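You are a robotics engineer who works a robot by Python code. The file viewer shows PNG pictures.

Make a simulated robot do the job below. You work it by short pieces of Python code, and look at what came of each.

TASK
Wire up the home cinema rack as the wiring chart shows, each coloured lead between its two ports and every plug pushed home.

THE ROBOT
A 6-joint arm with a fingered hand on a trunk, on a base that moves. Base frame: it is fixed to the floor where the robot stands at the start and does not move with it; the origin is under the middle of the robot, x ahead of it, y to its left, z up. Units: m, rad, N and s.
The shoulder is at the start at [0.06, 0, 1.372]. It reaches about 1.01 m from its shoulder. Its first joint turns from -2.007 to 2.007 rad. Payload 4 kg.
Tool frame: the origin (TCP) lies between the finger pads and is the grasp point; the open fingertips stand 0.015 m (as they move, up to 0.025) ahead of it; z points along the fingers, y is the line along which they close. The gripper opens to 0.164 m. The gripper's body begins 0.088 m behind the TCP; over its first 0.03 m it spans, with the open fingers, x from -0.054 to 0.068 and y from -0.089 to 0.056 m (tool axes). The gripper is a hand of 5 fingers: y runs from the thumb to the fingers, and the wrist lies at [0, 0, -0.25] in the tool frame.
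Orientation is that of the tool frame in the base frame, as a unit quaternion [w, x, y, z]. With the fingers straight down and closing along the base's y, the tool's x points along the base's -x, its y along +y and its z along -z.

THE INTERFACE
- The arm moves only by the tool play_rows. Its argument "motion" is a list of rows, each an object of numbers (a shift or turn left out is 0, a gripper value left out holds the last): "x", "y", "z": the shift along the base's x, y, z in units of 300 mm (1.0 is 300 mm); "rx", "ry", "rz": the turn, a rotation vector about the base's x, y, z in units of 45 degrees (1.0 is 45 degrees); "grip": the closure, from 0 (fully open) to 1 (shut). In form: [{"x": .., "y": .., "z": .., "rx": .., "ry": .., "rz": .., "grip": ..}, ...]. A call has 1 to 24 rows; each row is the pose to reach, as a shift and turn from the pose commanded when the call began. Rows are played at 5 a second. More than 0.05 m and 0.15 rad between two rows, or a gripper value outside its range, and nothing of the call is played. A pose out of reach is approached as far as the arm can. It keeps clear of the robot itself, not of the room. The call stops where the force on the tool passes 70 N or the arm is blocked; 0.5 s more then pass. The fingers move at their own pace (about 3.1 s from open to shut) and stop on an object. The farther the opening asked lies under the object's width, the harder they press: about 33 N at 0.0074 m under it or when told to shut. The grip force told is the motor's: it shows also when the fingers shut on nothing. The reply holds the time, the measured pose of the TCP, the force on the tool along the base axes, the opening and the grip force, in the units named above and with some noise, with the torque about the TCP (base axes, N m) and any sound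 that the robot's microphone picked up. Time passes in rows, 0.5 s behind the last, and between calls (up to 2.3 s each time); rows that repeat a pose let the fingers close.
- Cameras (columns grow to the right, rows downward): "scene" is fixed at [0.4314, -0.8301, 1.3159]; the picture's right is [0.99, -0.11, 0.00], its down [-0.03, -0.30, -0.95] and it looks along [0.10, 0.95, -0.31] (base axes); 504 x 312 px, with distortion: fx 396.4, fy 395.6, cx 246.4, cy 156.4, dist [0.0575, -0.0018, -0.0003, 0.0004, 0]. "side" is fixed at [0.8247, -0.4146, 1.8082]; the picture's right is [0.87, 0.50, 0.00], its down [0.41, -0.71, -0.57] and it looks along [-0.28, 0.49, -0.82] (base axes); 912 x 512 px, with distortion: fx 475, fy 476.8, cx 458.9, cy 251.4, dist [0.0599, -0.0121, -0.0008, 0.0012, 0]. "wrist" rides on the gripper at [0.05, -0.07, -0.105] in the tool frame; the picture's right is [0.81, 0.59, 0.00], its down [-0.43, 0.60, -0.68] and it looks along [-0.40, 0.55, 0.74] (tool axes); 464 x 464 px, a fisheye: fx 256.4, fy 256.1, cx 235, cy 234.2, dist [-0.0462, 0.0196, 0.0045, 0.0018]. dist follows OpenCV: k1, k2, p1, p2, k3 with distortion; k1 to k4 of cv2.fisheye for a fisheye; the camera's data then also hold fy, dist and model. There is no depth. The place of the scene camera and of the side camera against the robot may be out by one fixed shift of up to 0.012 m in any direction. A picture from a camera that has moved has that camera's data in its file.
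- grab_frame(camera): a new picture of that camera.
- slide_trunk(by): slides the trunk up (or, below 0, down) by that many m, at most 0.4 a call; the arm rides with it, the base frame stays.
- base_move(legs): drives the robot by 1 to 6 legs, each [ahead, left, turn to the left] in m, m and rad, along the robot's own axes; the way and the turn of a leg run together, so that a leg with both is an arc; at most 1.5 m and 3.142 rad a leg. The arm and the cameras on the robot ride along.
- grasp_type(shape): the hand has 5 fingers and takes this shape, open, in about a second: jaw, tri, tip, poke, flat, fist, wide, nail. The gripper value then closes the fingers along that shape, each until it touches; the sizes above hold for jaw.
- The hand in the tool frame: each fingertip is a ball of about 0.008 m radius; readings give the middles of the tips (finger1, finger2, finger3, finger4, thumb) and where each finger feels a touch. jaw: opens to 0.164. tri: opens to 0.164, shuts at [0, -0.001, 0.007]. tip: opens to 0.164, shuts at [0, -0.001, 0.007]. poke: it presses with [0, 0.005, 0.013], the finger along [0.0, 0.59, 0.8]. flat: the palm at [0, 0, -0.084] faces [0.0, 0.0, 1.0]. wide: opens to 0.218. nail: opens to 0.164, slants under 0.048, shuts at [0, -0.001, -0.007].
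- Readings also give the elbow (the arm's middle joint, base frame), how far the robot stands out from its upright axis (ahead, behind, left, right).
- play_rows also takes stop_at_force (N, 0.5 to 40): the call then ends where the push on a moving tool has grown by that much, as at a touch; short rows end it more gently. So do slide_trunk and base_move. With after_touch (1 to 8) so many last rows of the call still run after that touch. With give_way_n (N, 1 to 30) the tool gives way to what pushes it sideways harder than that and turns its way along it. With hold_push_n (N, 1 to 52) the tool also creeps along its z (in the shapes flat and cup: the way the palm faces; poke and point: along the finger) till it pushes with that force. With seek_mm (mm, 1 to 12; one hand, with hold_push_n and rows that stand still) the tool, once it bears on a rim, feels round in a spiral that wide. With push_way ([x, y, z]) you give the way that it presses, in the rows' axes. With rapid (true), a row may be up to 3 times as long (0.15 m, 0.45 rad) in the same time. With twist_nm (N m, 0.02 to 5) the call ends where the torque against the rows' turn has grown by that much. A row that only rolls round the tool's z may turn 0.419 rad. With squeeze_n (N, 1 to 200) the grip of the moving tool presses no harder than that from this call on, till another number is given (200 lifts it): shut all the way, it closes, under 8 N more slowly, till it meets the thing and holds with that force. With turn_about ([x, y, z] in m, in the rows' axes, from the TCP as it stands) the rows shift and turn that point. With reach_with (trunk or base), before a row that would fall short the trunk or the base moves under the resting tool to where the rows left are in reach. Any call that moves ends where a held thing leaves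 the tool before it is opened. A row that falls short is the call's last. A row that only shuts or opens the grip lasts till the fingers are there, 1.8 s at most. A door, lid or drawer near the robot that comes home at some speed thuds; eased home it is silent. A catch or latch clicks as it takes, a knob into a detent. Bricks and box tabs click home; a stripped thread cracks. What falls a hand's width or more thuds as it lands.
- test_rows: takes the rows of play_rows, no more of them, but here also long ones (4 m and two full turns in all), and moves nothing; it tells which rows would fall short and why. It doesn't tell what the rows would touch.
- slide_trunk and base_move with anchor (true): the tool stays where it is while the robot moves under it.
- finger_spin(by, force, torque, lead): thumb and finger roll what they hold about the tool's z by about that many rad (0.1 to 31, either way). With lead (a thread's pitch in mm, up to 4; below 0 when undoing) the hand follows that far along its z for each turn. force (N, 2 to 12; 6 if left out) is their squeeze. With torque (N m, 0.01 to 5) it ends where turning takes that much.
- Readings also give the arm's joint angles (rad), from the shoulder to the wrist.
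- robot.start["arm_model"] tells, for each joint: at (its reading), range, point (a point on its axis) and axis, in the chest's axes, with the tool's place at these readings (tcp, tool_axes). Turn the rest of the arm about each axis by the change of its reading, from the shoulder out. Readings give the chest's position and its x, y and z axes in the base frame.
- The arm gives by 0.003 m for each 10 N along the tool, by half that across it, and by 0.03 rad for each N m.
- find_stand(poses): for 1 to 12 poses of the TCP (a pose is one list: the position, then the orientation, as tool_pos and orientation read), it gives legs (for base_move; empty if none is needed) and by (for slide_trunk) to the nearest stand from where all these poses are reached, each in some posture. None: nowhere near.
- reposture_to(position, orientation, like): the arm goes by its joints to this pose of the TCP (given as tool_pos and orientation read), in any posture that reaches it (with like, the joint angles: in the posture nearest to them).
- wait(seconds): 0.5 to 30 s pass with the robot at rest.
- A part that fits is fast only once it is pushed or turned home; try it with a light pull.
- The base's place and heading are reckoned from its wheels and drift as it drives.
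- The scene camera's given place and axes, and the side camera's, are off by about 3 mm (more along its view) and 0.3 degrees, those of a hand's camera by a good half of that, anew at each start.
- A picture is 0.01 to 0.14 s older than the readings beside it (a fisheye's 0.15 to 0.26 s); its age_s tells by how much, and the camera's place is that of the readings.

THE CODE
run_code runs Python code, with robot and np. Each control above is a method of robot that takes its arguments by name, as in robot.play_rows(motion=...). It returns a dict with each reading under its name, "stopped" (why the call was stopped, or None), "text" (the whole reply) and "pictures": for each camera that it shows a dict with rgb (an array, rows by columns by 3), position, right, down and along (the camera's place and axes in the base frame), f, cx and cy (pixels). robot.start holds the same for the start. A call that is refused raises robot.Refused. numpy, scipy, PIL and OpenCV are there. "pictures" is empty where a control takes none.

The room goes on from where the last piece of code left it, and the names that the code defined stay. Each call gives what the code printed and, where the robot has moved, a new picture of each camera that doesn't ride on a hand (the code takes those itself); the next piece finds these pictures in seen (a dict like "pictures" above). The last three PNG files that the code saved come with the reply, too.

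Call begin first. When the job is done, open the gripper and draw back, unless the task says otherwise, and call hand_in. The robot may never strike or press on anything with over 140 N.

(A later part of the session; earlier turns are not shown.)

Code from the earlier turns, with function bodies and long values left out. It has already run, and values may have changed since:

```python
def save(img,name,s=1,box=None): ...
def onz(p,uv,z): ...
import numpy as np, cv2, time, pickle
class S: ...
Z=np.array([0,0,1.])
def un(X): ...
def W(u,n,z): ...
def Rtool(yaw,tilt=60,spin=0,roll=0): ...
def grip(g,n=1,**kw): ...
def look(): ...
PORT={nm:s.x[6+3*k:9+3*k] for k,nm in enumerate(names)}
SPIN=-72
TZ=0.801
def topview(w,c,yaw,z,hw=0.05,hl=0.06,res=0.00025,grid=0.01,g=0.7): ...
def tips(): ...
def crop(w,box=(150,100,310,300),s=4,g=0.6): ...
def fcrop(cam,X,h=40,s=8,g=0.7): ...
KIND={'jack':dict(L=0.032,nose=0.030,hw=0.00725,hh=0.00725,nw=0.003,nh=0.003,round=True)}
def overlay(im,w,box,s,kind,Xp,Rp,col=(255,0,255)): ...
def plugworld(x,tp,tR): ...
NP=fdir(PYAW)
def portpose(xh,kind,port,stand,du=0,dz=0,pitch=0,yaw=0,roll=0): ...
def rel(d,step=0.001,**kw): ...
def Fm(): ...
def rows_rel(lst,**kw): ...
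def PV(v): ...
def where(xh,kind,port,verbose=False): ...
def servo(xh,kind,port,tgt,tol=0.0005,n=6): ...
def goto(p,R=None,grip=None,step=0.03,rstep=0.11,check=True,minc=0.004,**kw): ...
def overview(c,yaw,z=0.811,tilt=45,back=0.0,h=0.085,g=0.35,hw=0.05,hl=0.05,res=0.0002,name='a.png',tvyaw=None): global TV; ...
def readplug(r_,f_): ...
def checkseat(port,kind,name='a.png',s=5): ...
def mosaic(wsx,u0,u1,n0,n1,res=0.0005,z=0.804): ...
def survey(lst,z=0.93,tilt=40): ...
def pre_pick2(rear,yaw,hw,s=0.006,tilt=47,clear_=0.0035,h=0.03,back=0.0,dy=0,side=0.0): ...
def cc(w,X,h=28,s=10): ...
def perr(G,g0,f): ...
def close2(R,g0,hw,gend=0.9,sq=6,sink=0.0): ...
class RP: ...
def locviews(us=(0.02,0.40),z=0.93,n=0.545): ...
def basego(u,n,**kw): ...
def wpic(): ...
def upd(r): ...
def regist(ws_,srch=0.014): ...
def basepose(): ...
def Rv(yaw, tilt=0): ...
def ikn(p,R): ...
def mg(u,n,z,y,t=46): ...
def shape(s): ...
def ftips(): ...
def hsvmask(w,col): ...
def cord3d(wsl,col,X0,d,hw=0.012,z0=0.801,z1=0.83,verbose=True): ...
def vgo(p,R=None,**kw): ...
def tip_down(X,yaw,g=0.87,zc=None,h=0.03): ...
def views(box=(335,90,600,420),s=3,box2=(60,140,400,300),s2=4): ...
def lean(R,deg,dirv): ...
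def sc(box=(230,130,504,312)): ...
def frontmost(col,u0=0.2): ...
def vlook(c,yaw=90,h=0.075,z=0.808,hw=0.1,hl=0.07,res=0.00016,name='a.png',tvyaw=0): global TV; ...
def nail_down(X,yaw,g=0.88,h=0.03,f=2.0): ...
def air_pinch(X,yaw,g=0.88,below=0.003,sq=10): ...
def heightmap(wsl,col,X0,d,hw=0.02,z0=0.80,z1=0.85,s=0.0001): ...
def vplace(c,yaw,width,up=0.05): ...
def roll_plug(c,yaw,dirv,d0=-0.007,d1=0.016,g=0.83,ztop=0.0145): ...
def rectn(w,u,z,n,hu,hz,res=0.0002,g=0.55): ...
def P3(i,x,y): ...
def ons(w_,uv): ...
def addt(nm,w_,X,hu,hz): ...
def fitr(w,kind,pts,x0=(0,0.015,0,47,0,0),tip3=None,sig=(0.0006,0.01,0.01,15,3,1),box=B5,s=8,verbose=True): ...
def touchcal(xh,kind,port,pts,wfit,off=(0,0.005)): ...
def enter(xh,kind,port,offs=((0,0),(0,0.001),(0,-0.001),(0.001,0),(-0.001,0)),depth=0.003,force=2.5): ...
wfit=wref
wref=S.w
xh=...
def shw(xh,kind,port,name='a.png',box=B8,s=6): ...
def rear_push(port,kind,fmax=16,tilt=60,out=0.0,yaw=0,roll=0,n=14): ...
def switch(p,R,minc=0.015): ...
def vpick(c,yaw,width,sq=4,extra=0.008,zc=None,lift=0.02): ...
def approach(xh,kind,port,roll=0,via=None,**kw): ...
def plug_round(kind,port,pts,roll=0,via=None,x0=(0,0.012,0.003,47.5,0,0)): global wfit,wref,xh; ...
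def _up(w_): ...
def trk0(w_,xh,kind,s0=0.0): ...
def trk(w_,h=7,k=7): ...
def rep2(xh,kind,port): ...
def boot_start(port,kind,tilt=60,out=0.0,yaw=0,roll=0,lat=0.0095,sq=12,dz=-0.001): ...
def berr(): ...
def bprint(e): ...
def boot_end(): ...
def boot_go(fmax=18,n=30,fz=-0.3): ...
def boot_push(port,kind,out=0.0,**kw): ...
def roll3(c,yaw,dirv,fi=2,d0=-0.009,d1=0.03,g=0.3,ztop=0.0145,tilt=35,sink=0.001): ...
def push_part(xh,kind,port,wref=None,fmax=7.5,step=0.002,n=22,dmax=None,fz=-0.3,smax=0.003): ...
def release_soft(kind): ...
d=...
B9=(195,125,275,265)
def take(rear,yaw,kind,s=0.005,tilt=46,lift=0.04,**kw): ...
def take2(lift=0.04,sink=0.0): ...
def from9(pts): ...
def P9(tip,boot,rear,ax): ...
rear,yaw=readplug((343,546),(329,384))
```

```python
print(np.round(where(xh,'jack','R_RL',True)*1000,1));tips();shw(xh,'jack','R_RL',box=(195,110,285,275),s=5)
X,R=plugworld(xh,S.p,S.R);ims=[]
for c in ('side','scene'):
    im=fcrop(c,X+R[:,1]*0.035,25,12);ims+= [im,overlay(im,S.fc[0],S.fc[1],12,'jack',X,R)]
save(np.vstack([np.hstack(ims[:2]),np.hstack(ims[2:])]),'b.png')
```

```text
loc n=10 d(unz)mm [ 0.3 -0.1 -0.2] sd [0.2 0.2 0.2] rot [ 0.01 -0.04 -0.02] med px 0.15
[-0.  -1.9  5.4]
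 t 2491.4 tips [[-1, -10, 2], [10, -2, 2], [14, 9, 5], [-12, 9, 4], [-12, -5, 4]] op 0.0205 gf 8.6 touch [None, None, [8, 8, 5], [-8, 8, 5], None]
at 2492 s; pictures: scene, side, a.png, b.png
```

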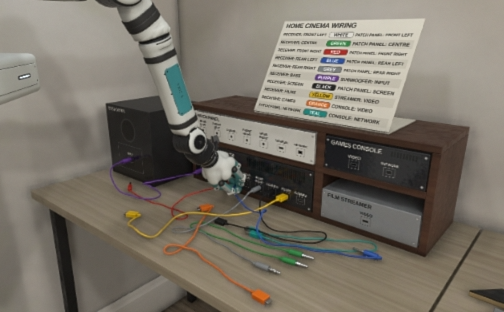

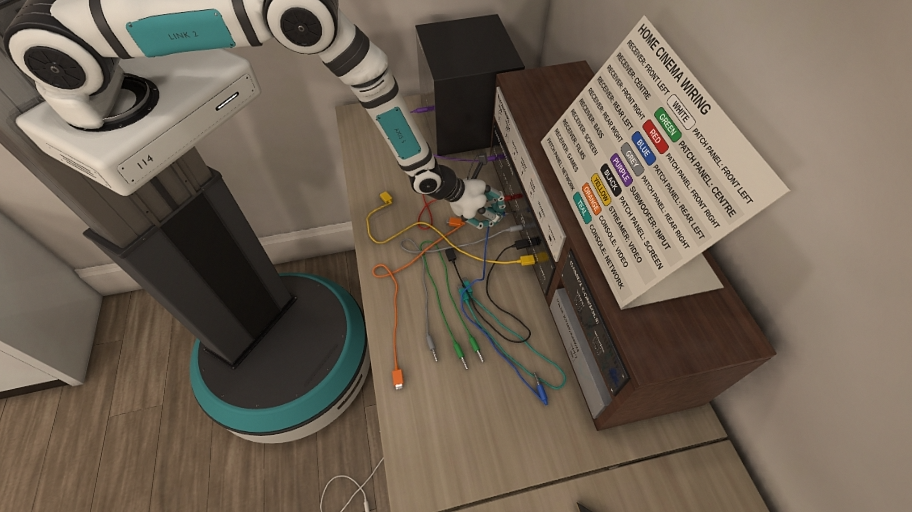

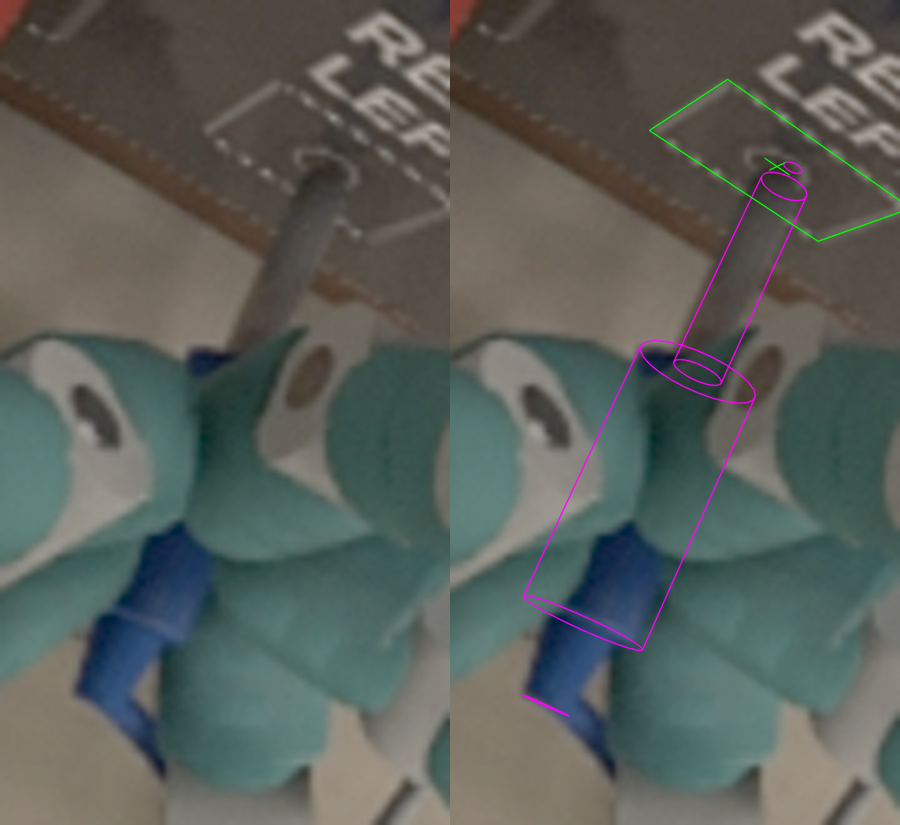

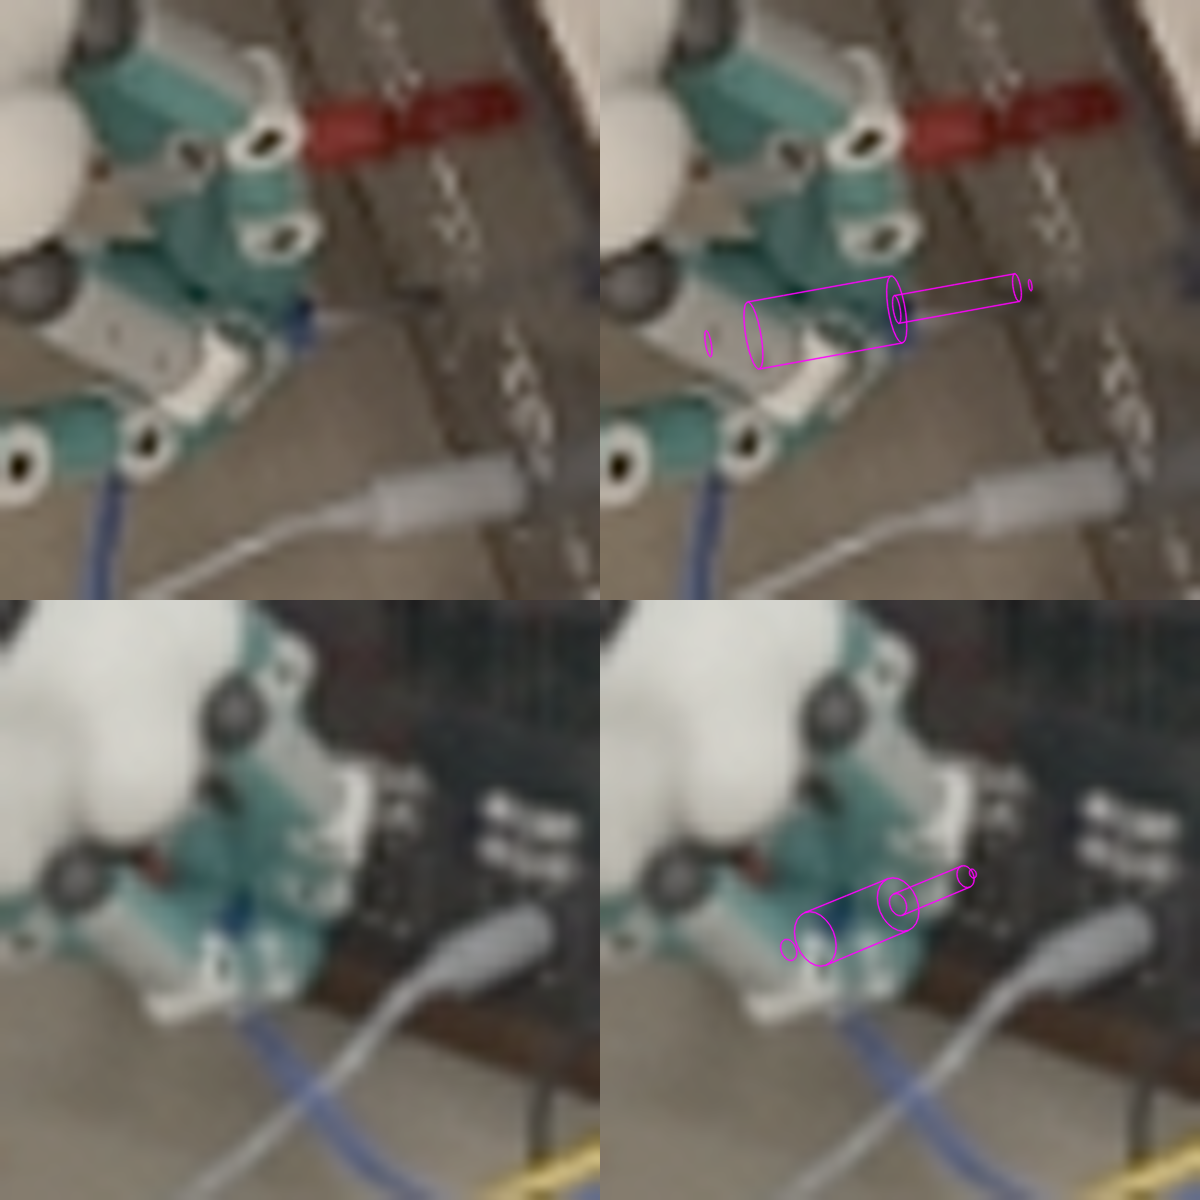

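```python
def touchcal(xh,kind,port,pts,wfit,off=(-0.008,0.003)):
    e=where(xh,kind,port)
    if e[1]>-0.007: rows_rel([(-NP*(e[1]+0.008),None)]*2)
    servo(xh,kind,port,(off[0],-0.007,off[1]),tol=0.0012,n=3)
    r=rel(NP*0.014,step=0.0008,stop_at_force=1.5);e=where(xh,kind,port);F=Fm();wl=S.wl
    if F[1]>-0.6:
        rows_rel([(NP*0.0008,None)]*2);e=where(xh,kind,port);F=Fm();wl=S.wl
    print('touch',np.round(e*1000,1),np.round(F,1),r['stopped'] is not None)
    if r['stopped'] is None: rows_rel([(-NP*0.012,None)]*2);return None
    T=PORT[port]+PV(e);d=T-wl['position'];T2=wl['position']+d*((PORT[port]-wl['position'])@NP)/(d@NP)
    tip3=wl['tR'].T@(T2-wl['tp']);x2=fitr(wfit,kind,pts,x0=(0,0.012,0.003,47.5,0,0),tip3=tip3)
    rows_rel([(-NP*0.004,None)]*2);return x2
def plug_round(kind,port,pts,roll=0,via=None,x0=(0,0.012,0.003,47.5,0,0),again=False,finish=True):
    global xh,wref,wfit
    if not again:
        wfit=S.w;xh=fitr(wfit,kind,pts,x0=x0,sig=(0.0006,0.002,0.004,4,3,1));approach(xh,kind,port,roll,via);wref=S.w;S.pts=pts
        where(xh,kind,port,True);shw(xh,kind,port,'c.png',s=4)
    x2=touchcal(xh,kind,port,pts,wfit)
    assert x2 is not None and abs(x2[4])<9
    xh=x2;p,R=portpose(xh,kind,port,0.005,roll=roll);goto(p,R,step=0.003,rstep=0.02)
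    ok=enter(xh,kind,port,offs=((0,0.0005),(0,-0.0007),(0,0.0017),(0.001,0.0005),(-0.001,0.0005)))
    if not ok: shw(xh,kind,port);return None
    d=push_part(xh,kind,port);shw(xh,kind,port,'c.png',s=4)
    if finish and d>0.012:
        release_soft(kind);checkseat(port,kind,name='b.png',s=4);boot_push(port,kind,out=KIND[kind]['nose']+0.003-d,roll=roll)
    return d
d=plug_round('jack','R_RL',P9((481,130),(133,880),(197,778),(365,370)),again=True)
```

```text
servo 1 [-8.1 -7.5  3. ]
touch [-7.7 -0.1  3.4] [ 0.1 -0.9  0. ] True
fit [ 0.  13.2  0.2] [44.8  0.9  0. ] res [-0.5 -0.2  0.2  0.3 -1.3 -1.3 -1.  -0.   0.  -0. ]
servo 5 [ 0.1 -2.3  0.5]
  try [ 1.6 -0.   0.6] [ 0.1 -1.3 -0.1]
servo 3 [ 0.3 -2.3 -0.4]
  try [-0.8 -0.1 -2. ] [ 0.5 -1.6  0.3]
servo 5 [ 0.  -2.5  1.7]
  try [0.4 3.9 1.9] [-0.3 -0.1  0.2]
[0.9 5.7 2. ] F [-0.  -0.2  0.5] slip -0.1 (0.99) depth 5.6 0.0205 8.7
[0.3 7.7 1.8] F [-0.1 -0.2 -0. ] slip -0.0 (0.99) depth 7.7 0.0205 9.2
[0.8 9.3 2.4] F [-0.3 -0.8  0.3] slip -0.1 (0.99) depth 9.2 0.0205 9.3
[ 0.3 10.7  2.4] F [-0.1 -2.5  0.2] slip -0.3 (0.99) depth 10.4 0.0205 9.4
[ 0.3 12.1  2.5] F [-0.1 -4.8 -0. ] slip -0.4 (0.97) depth 11.7 0.0205 9.2
[ 0.3 12.5  2.3] F [-0.2 -5.6  0.5] slip -0.4 (0.99) depth 12.1 0.0205 9.2
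[ 0.3 14.   3.6] F [-0.4 -4.1  0.3] slip -0.3 (0.99) depth 13.7 0.0205 9.1
[ 0.3 16.2  2.5] F [-0.8 -3.9  0.2] slip -0.1 (0.99) depth 16.1 0.0205 9.4
[-0.1 17.9  2. ] F [-0.8 -5.9  1. ] slip -0.2 (0.99) depth 17.7 0.0205 9.6
[-0.7 18.8  2.8] F [ 0.4 -6.5 -0.3] slip -0.2 (0.99) depth 18.6 0.0205 8.8
[-0.4 19.6  2.5] F [ 0.  -7.7  0.4] slip -0.3 (0.99) depth 19.3 0.0205 8.8
release [[-0.2, -5.9, 0.3], [-0.1, -3.5, 2.1], [0.3, 1.0, 0.7], [0.2, 0.4, 0.6], [0.0, -0.4, 0.2]]
[ -0.7 -14.    1.3] [ 1.5 -4.7  2.7]
[ -0.5 -13.8   1.6] [ 1.5 -6.1  1.8]
[ -0.6 -12.6   2.2] [ 1.4 -8.5  3.4]
[ -0.2 -11.9   2.5] [  0.7 -10.1   3.3]
[ -0.2 -11.    2.5] [  0.2 -12.    2.4]
[ -1.  -10.    2.6] [  0.7 -12.7   1.3]
[-1.3 -9.6  2.9] [  0.9 -13.7   1.1]
[-0.9 -5.9  4.6] [ 0.6 -9.9 -0.9]
[-0.2 -3.8  4.9] [ -0.4 -10.3  -0.7]
SOUND heard snap
[-0.1 -0.5  4.3] [-0.2 -9.   0.4]
[-0.7  0.3  4.7] [ 0.2 -9.3 -0.7]
[-0.7  0.7  3.8] [  0.4 -13.    1.4]
 t 2594.4 tips [[4, -8, 10], [4, 5, 9], [7, 14, 7], [-12, 12, 7], [-4, -2, 8]] op 0.0 gf 5.5 touch [None, None, None, [-8, 13, 14], None]
snap True
at 2600 s; pictures: scene, side, c.png, b.png, a.png
```

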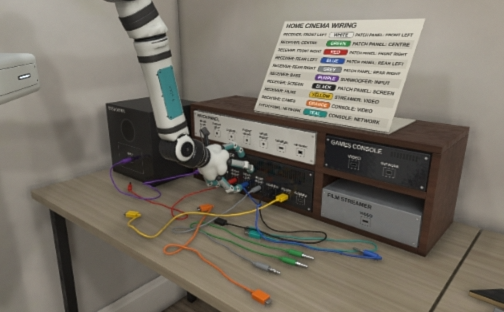

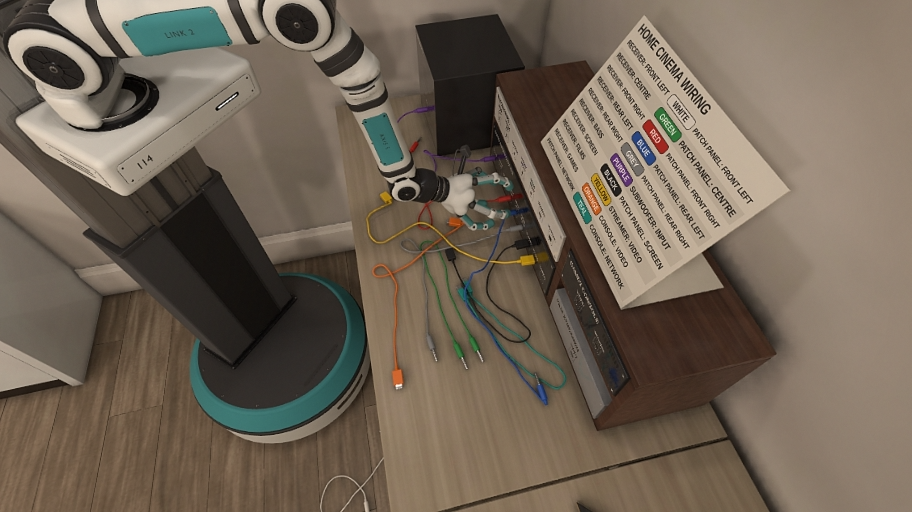

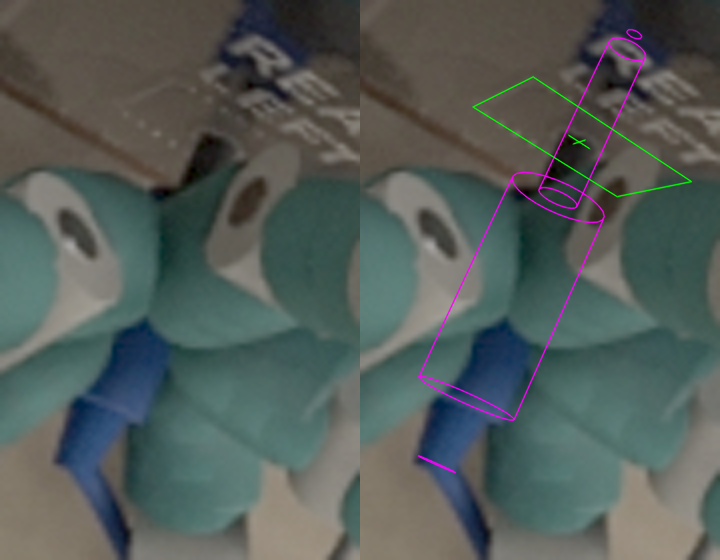

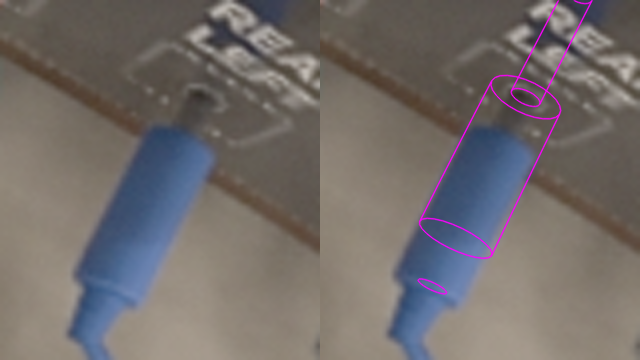

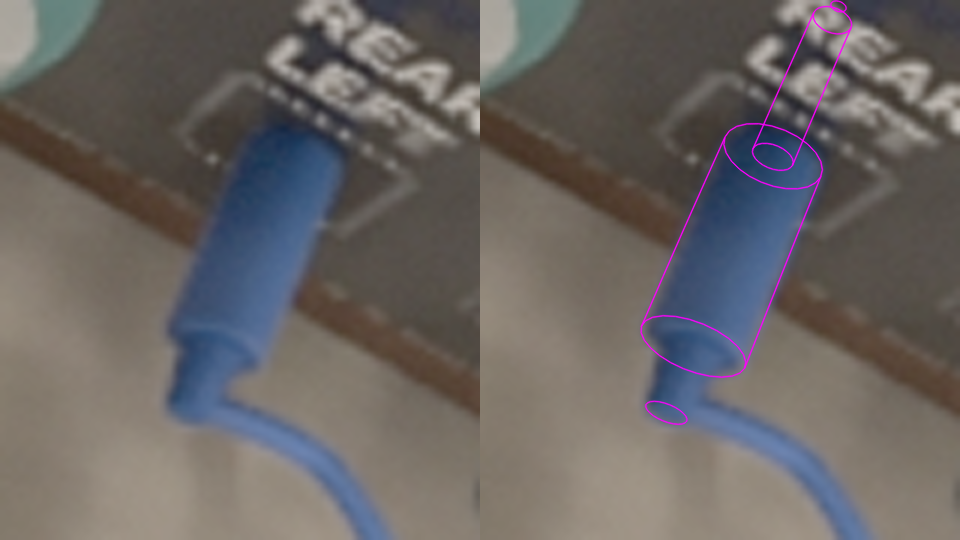

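```python
goto(W(0.1,0.48,0.96),Rtool(0,50,SPIN),minc=0.005)
ws_=survey([(0.08,0.42,10),(-0.12,0.36,30)],z=0.96,tilt=35)
save(mosaic(ws_,-0.35,0.25,0.2,0.64,res=0.0005),'a.png');views()
```

```text
at 2605 s; pictures: scene, side, a.png, b.png, c.png
```

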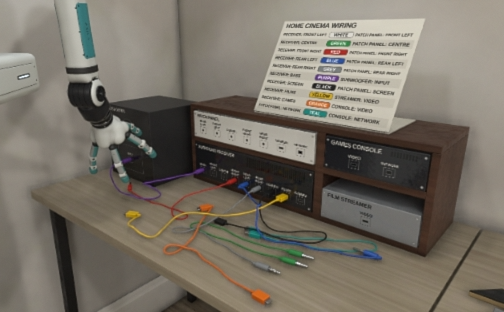

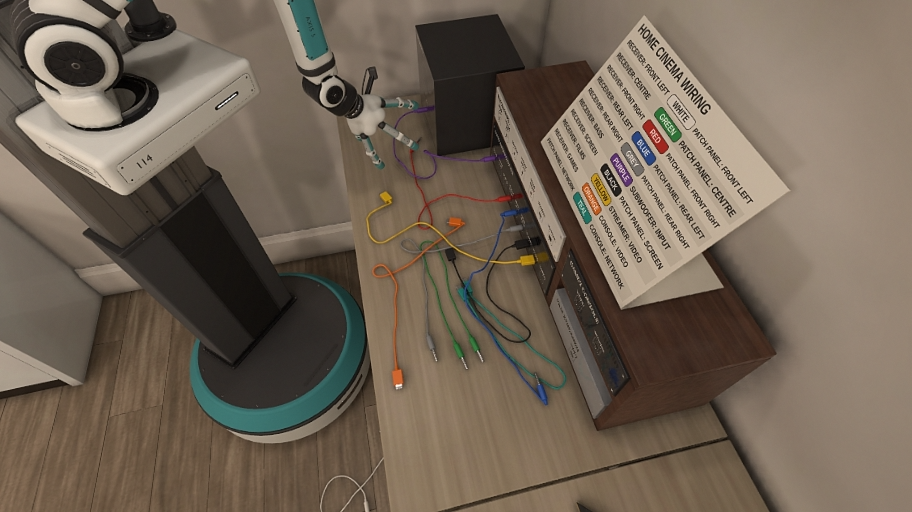

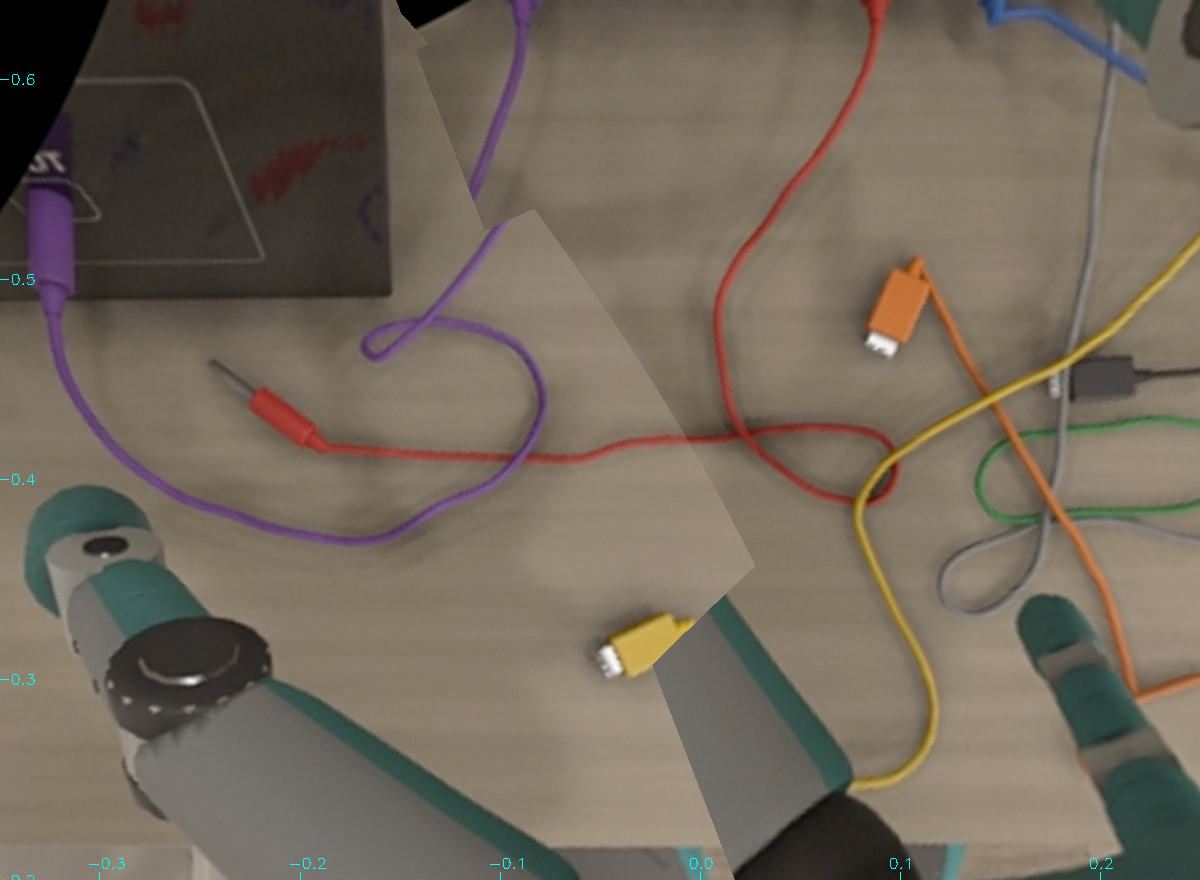

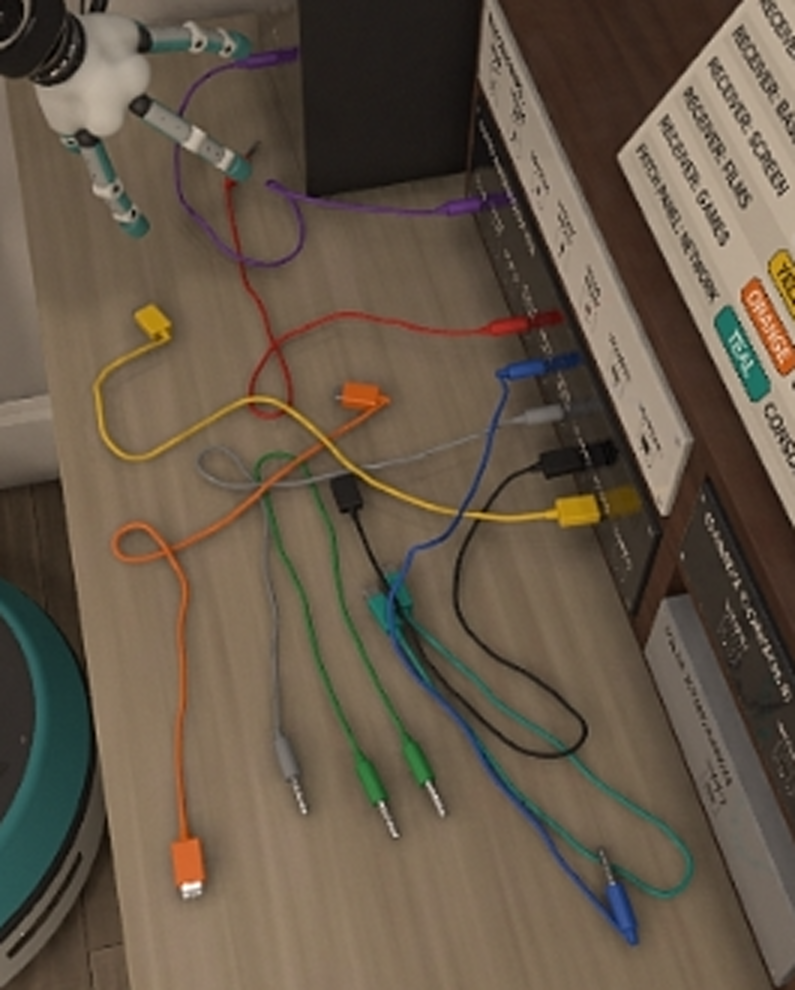

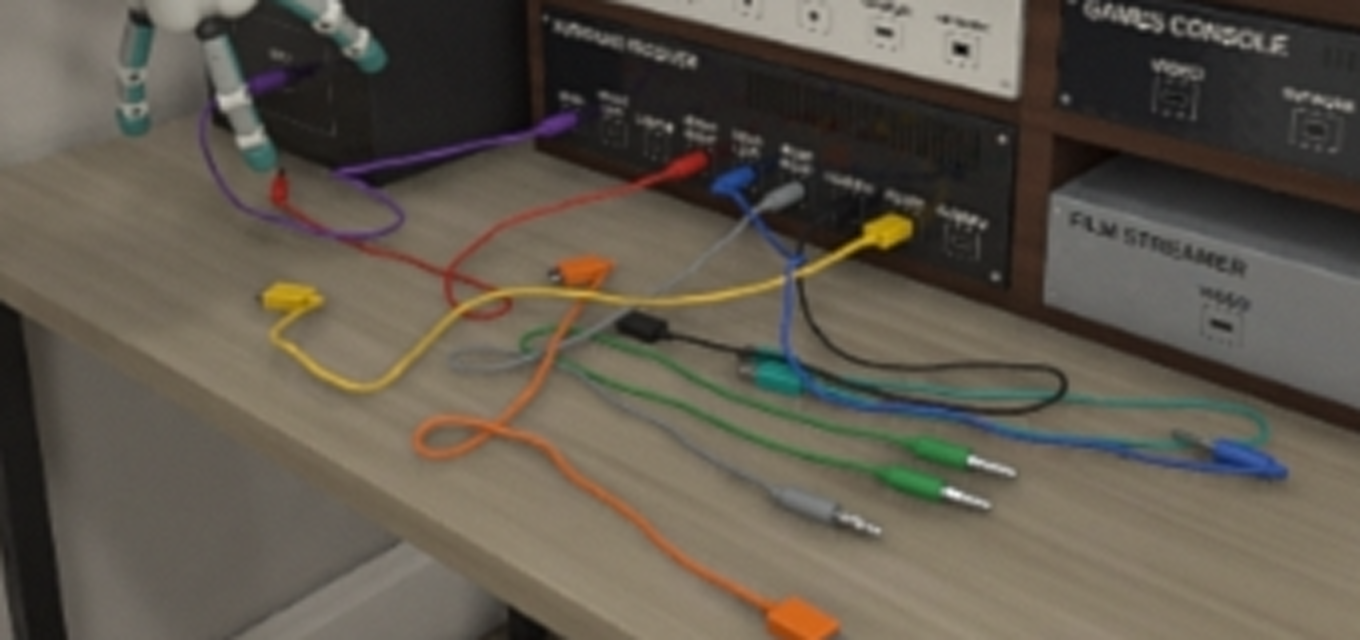

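```python
def cord_drag(X0,X1,yaw=0,tilt=35,g=0.93,force=2.5,h=0.004,lift=0.035):
    R=Rtool(yaw,tilt,SPIN)
    if abs(1-S.r['opening']/0.164-g)>0.03: grip(g,2,squeeze_n=6);grip(g,1);grip(g,1)
    look();ft=R@np.array(S.r['fingertips'])[2:4].mean(0);P_=np.array([X0[0],X0[1],TZ+h+0.008])-ft
    goto(P_+Z*0.035,R,step=0.02);look();e=S.p-(P_+Z*0.035);e[2]=0
    goto(P_+Z*0.008-e*0.7,R,step=0.005);look();e=S.p-P_;e[2]=0;S.w0=S.w
    goto(P_-Z*0.008-e*0.7,R,step=0.0012,stop_at_force=1.5);look();print('touch',np.round(un(S.p-P_)*1000,1),np.round(Fm(),1))
    d=np.array(X1)-np.array(X0);d[2]=0;n=min(22,int(np.linalg.norm(d)/0.006)+1)
    rows_rel([(Z*0,None)]+[(d*k/n,None) for k in range(1,n+1)],hold_push_n=force,push_way=[0,0,-1]);print(np.round(Fm(),1));S.w1=look()
    rel(Z*lift,step=0.01);look()
    save(np.hstack([crop(x_,(130,60,340,330),2,0.7) for x_ in (S.w0,S.w1,S.w)]),'a.png')
goto(W(-0.05,0.39,0.93),Rtool(0,35,SPIN),minc=0.01)
cord_drag(W(-0.052,0.414,0),W(0.035,0.375,0));views()
```

```text
touch [ 0.4 -1.3 -1.8] [0.6 0.1 1.2]
[-1.9  0.4  4.3]
at 2625 s; pictures: scene, side, a.png, b.png, c.png
```

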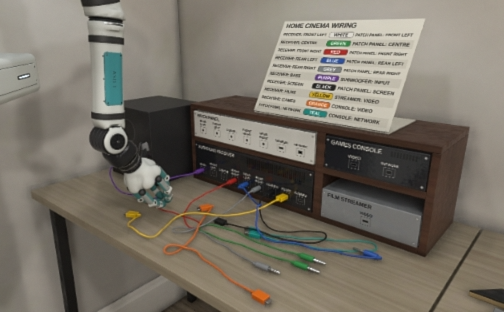

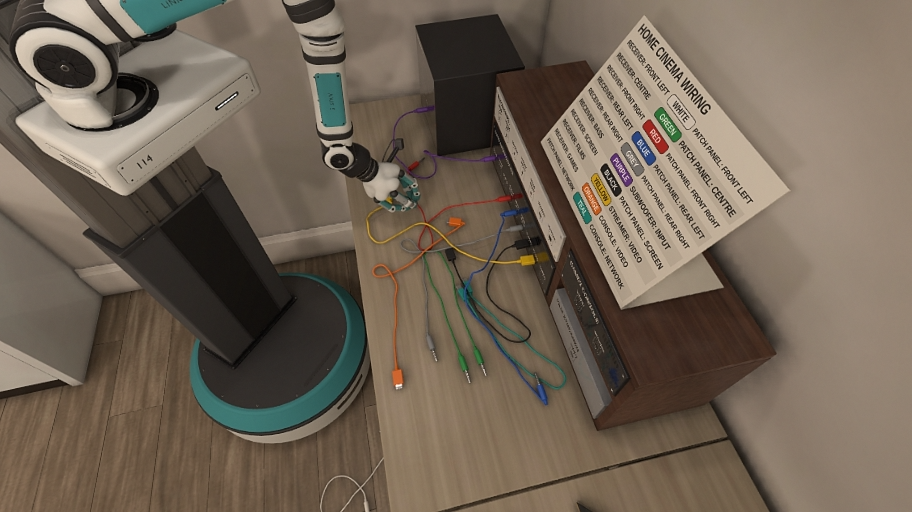

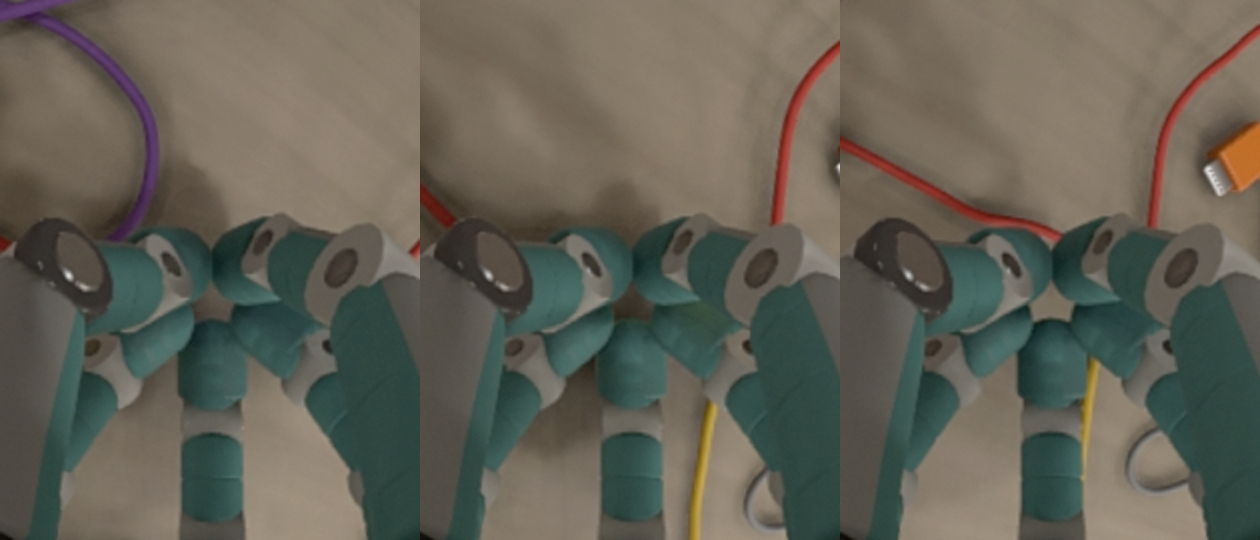

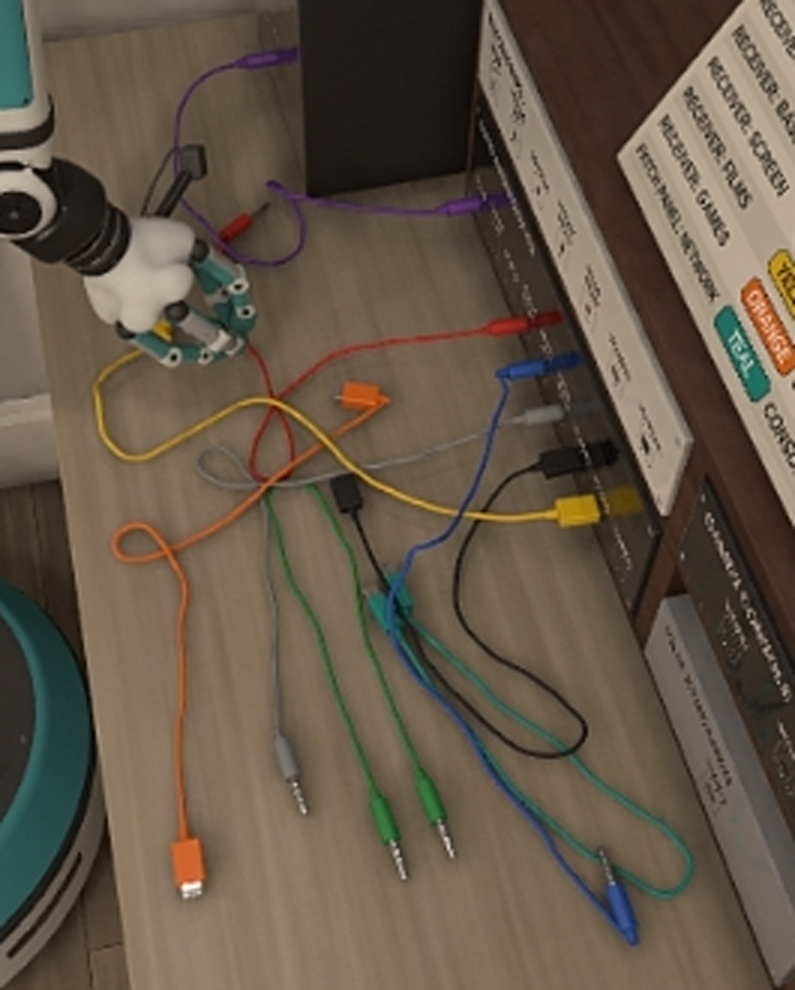

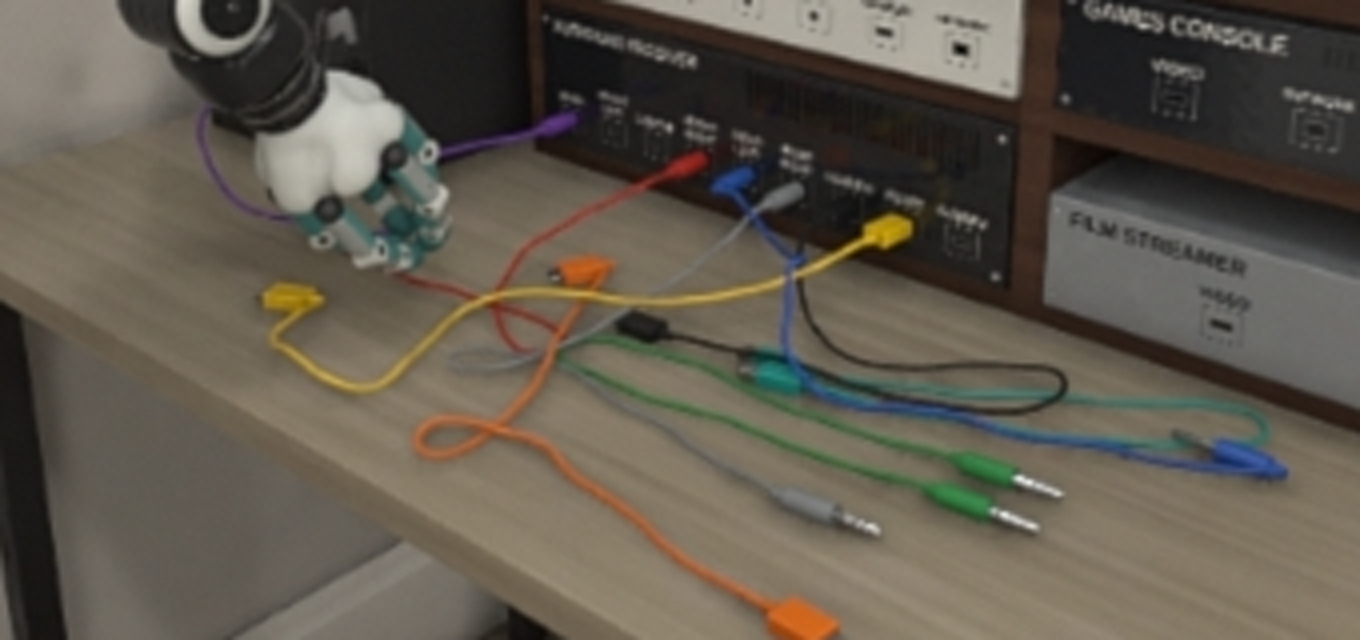

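```python
for px in [(130,130),(190,165),(225,175)]: print(un(onz(S.w,np.array(px,float),0.803)))
grip(0.4,2);goto(W(-0.05,0.37,0.90),Rtool(0,35,SPIN),minc=0.01);w=look()
TV=dict(c=W(-0.06,0.40,0),yaw=0,z=0.803,hw=0.1,hl=0.06,res=0.00025);save(topview(w,**TV),'a.png')
```

```text
[-0.0435  0.3998  0.803 ]
[0.0068 0.3987 0.803 ]
[0.0329 0.4054 0.803 ]
at 2629 s; pictures: scene, side, a.png
```

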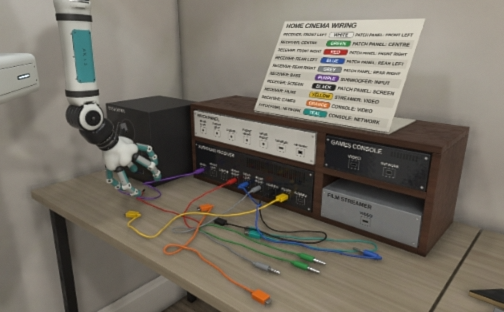

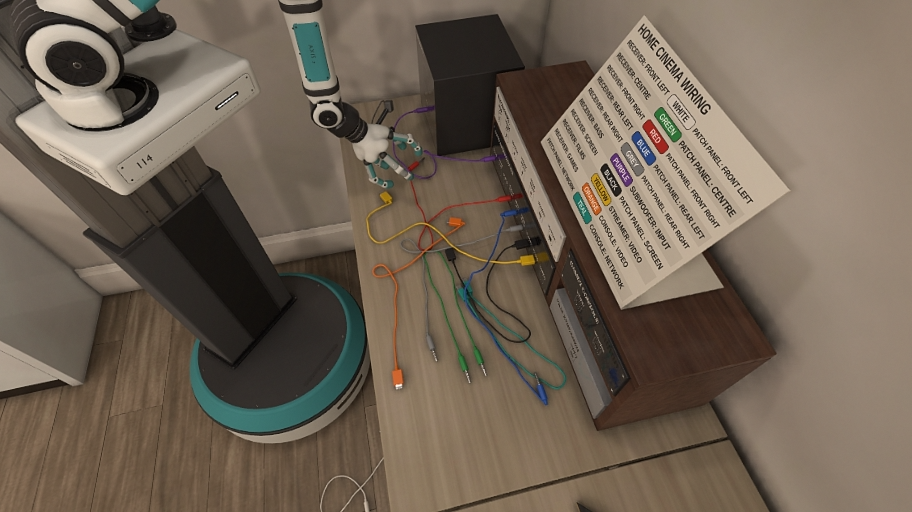

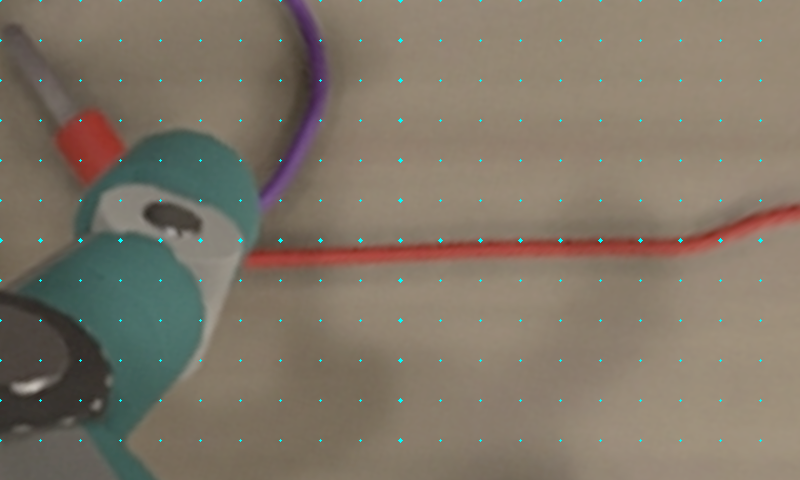

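```python
cord_drag(W(-0.062,0.397,0),W(0.05,0.375,0),force=2.2)
grip(0.4,2);goto(W(-0.02,0.37,0.91),Rtool(0,35,SPIN),minc=0.01);w=look()
TV=dict(c=W(-0.03,0.40,0),yaw=0,z=0.806,hw=0.12,hl=0.08,res=0.0003);save(topview(w,**TV),'a.png');views()
```

```text
touch [-0.2 -0.9 -0.9] [ 0.4 -0.1  1.5]
[-0.5 -0.6  0.9]
at 2650 s; pictures: scene, side, a.png, b.png, c.png
```

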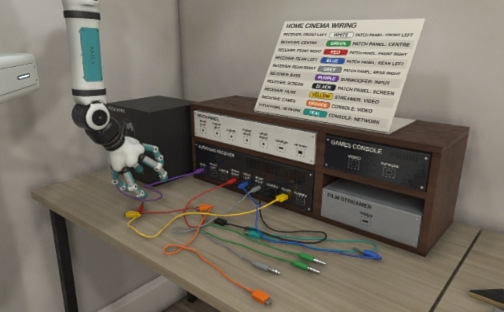

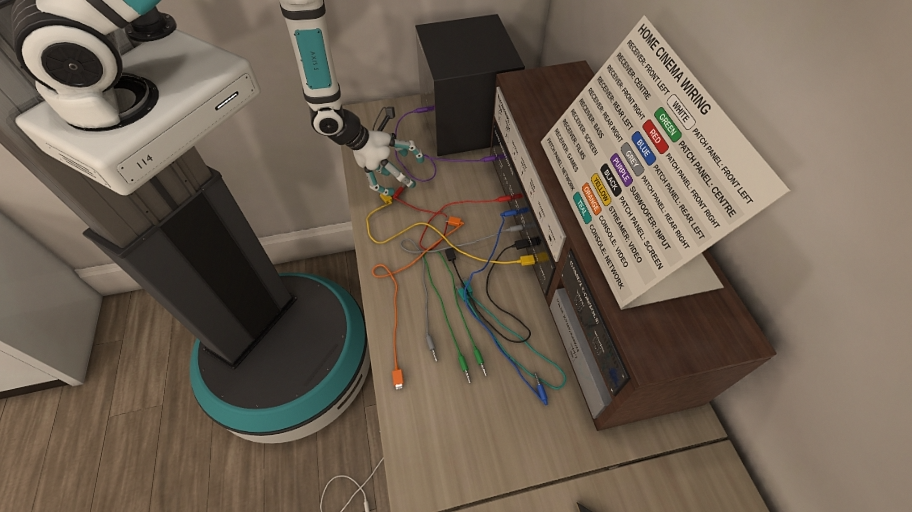

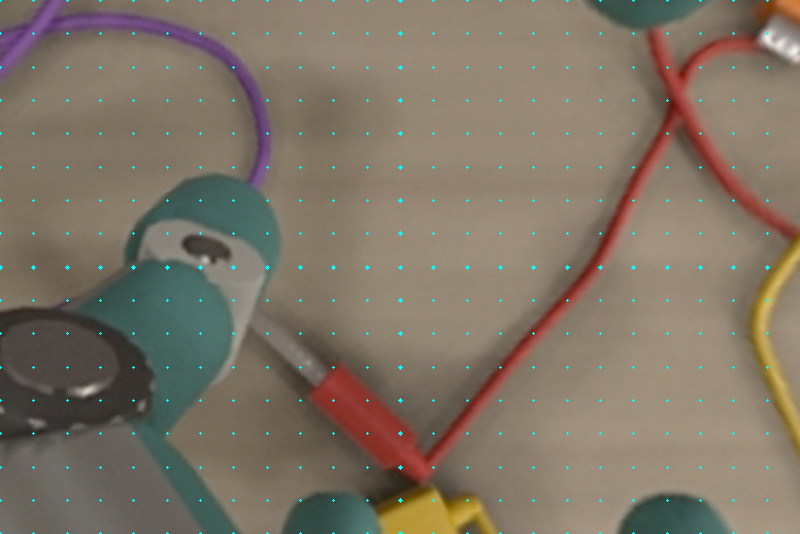

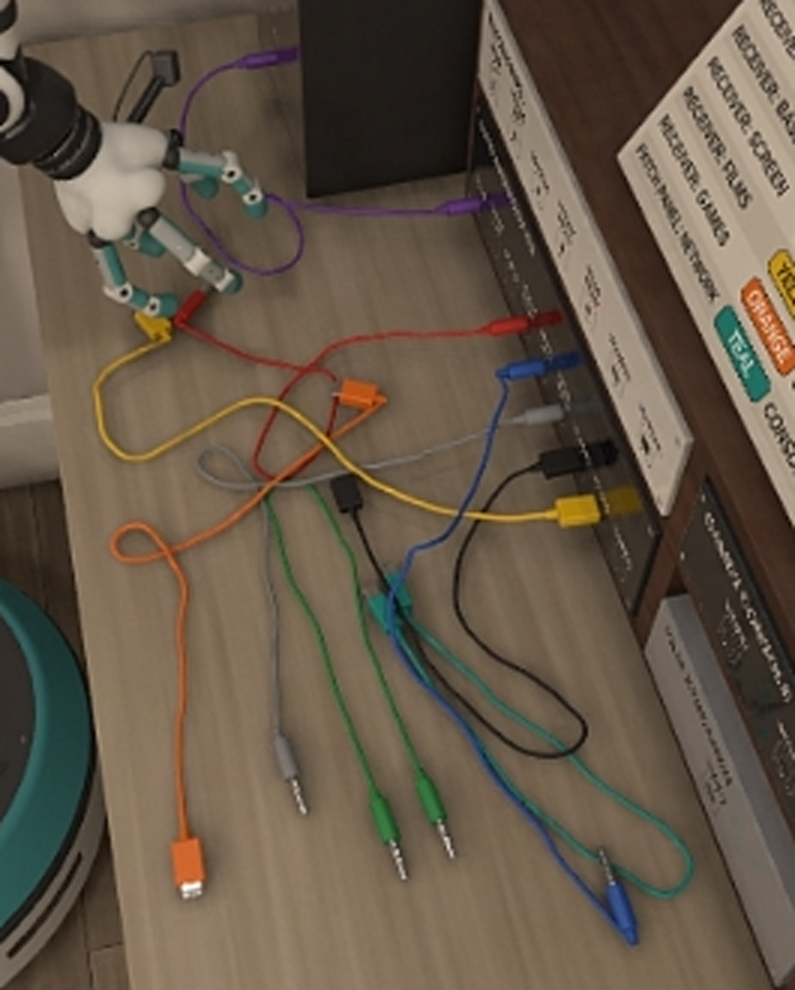

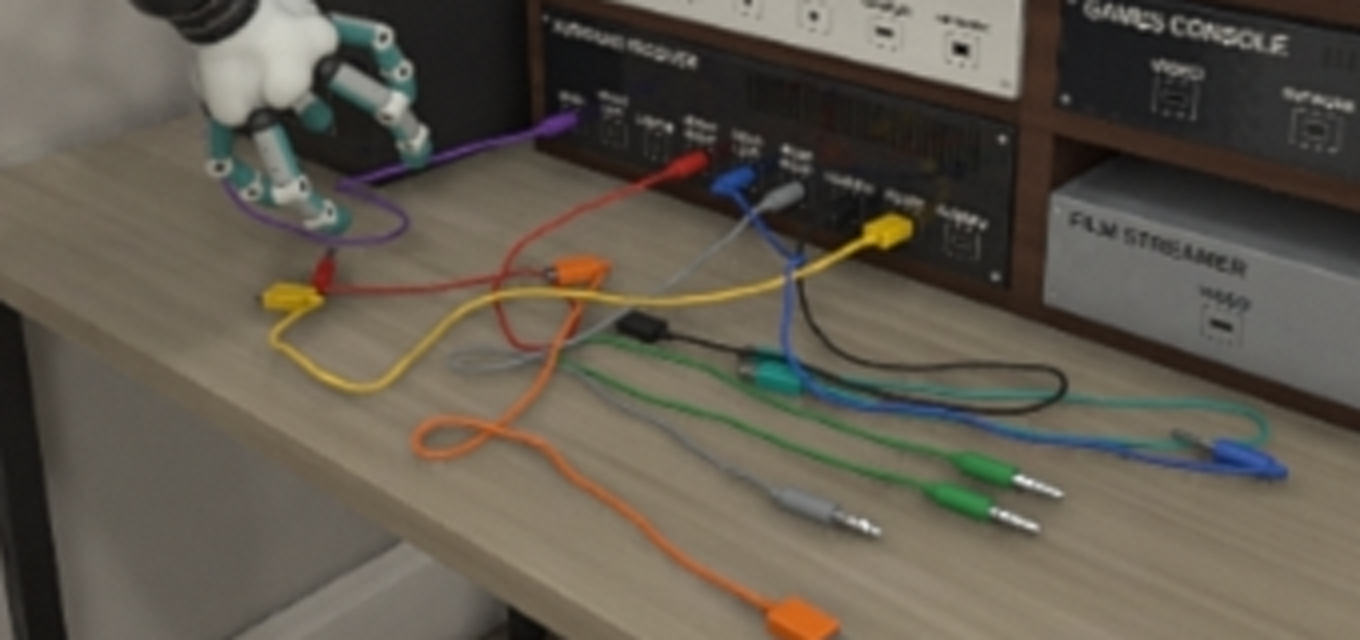

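```python
def upright(c,yaw,z=0.97):
    if S.q[5]<0.1:
        goto(S.p+Z*max(0,z-0.02-S.p[2]),minc=0.005);switch(np.array([c[0],c[1],z]),Rv(yaw))
    if S.r['shape']!='tip': shape('tip')
    grip(0.6,1,squeeze_n=6);grip(0.6,1)
def tilted(c,yaw,z=0.94):
    if S.q[5]>0.1:
        if S.r['shape']!='jaw': shape('jaw')
        grip(0.35,1,squeeze_n=6);grip(0.35,1);switch(np.array([c[0],c[1],z]),Rtool(yaw,46,SPIN))
upright(W(0.0,0.35,0),50)
w=vlook(W(-0.04,0.355,0),yaw=50,h=0.09,hw=0.06,hl=0.05,res=0.00015)
```

```text
at 2661 s; pictures: scene, side, a.png
```

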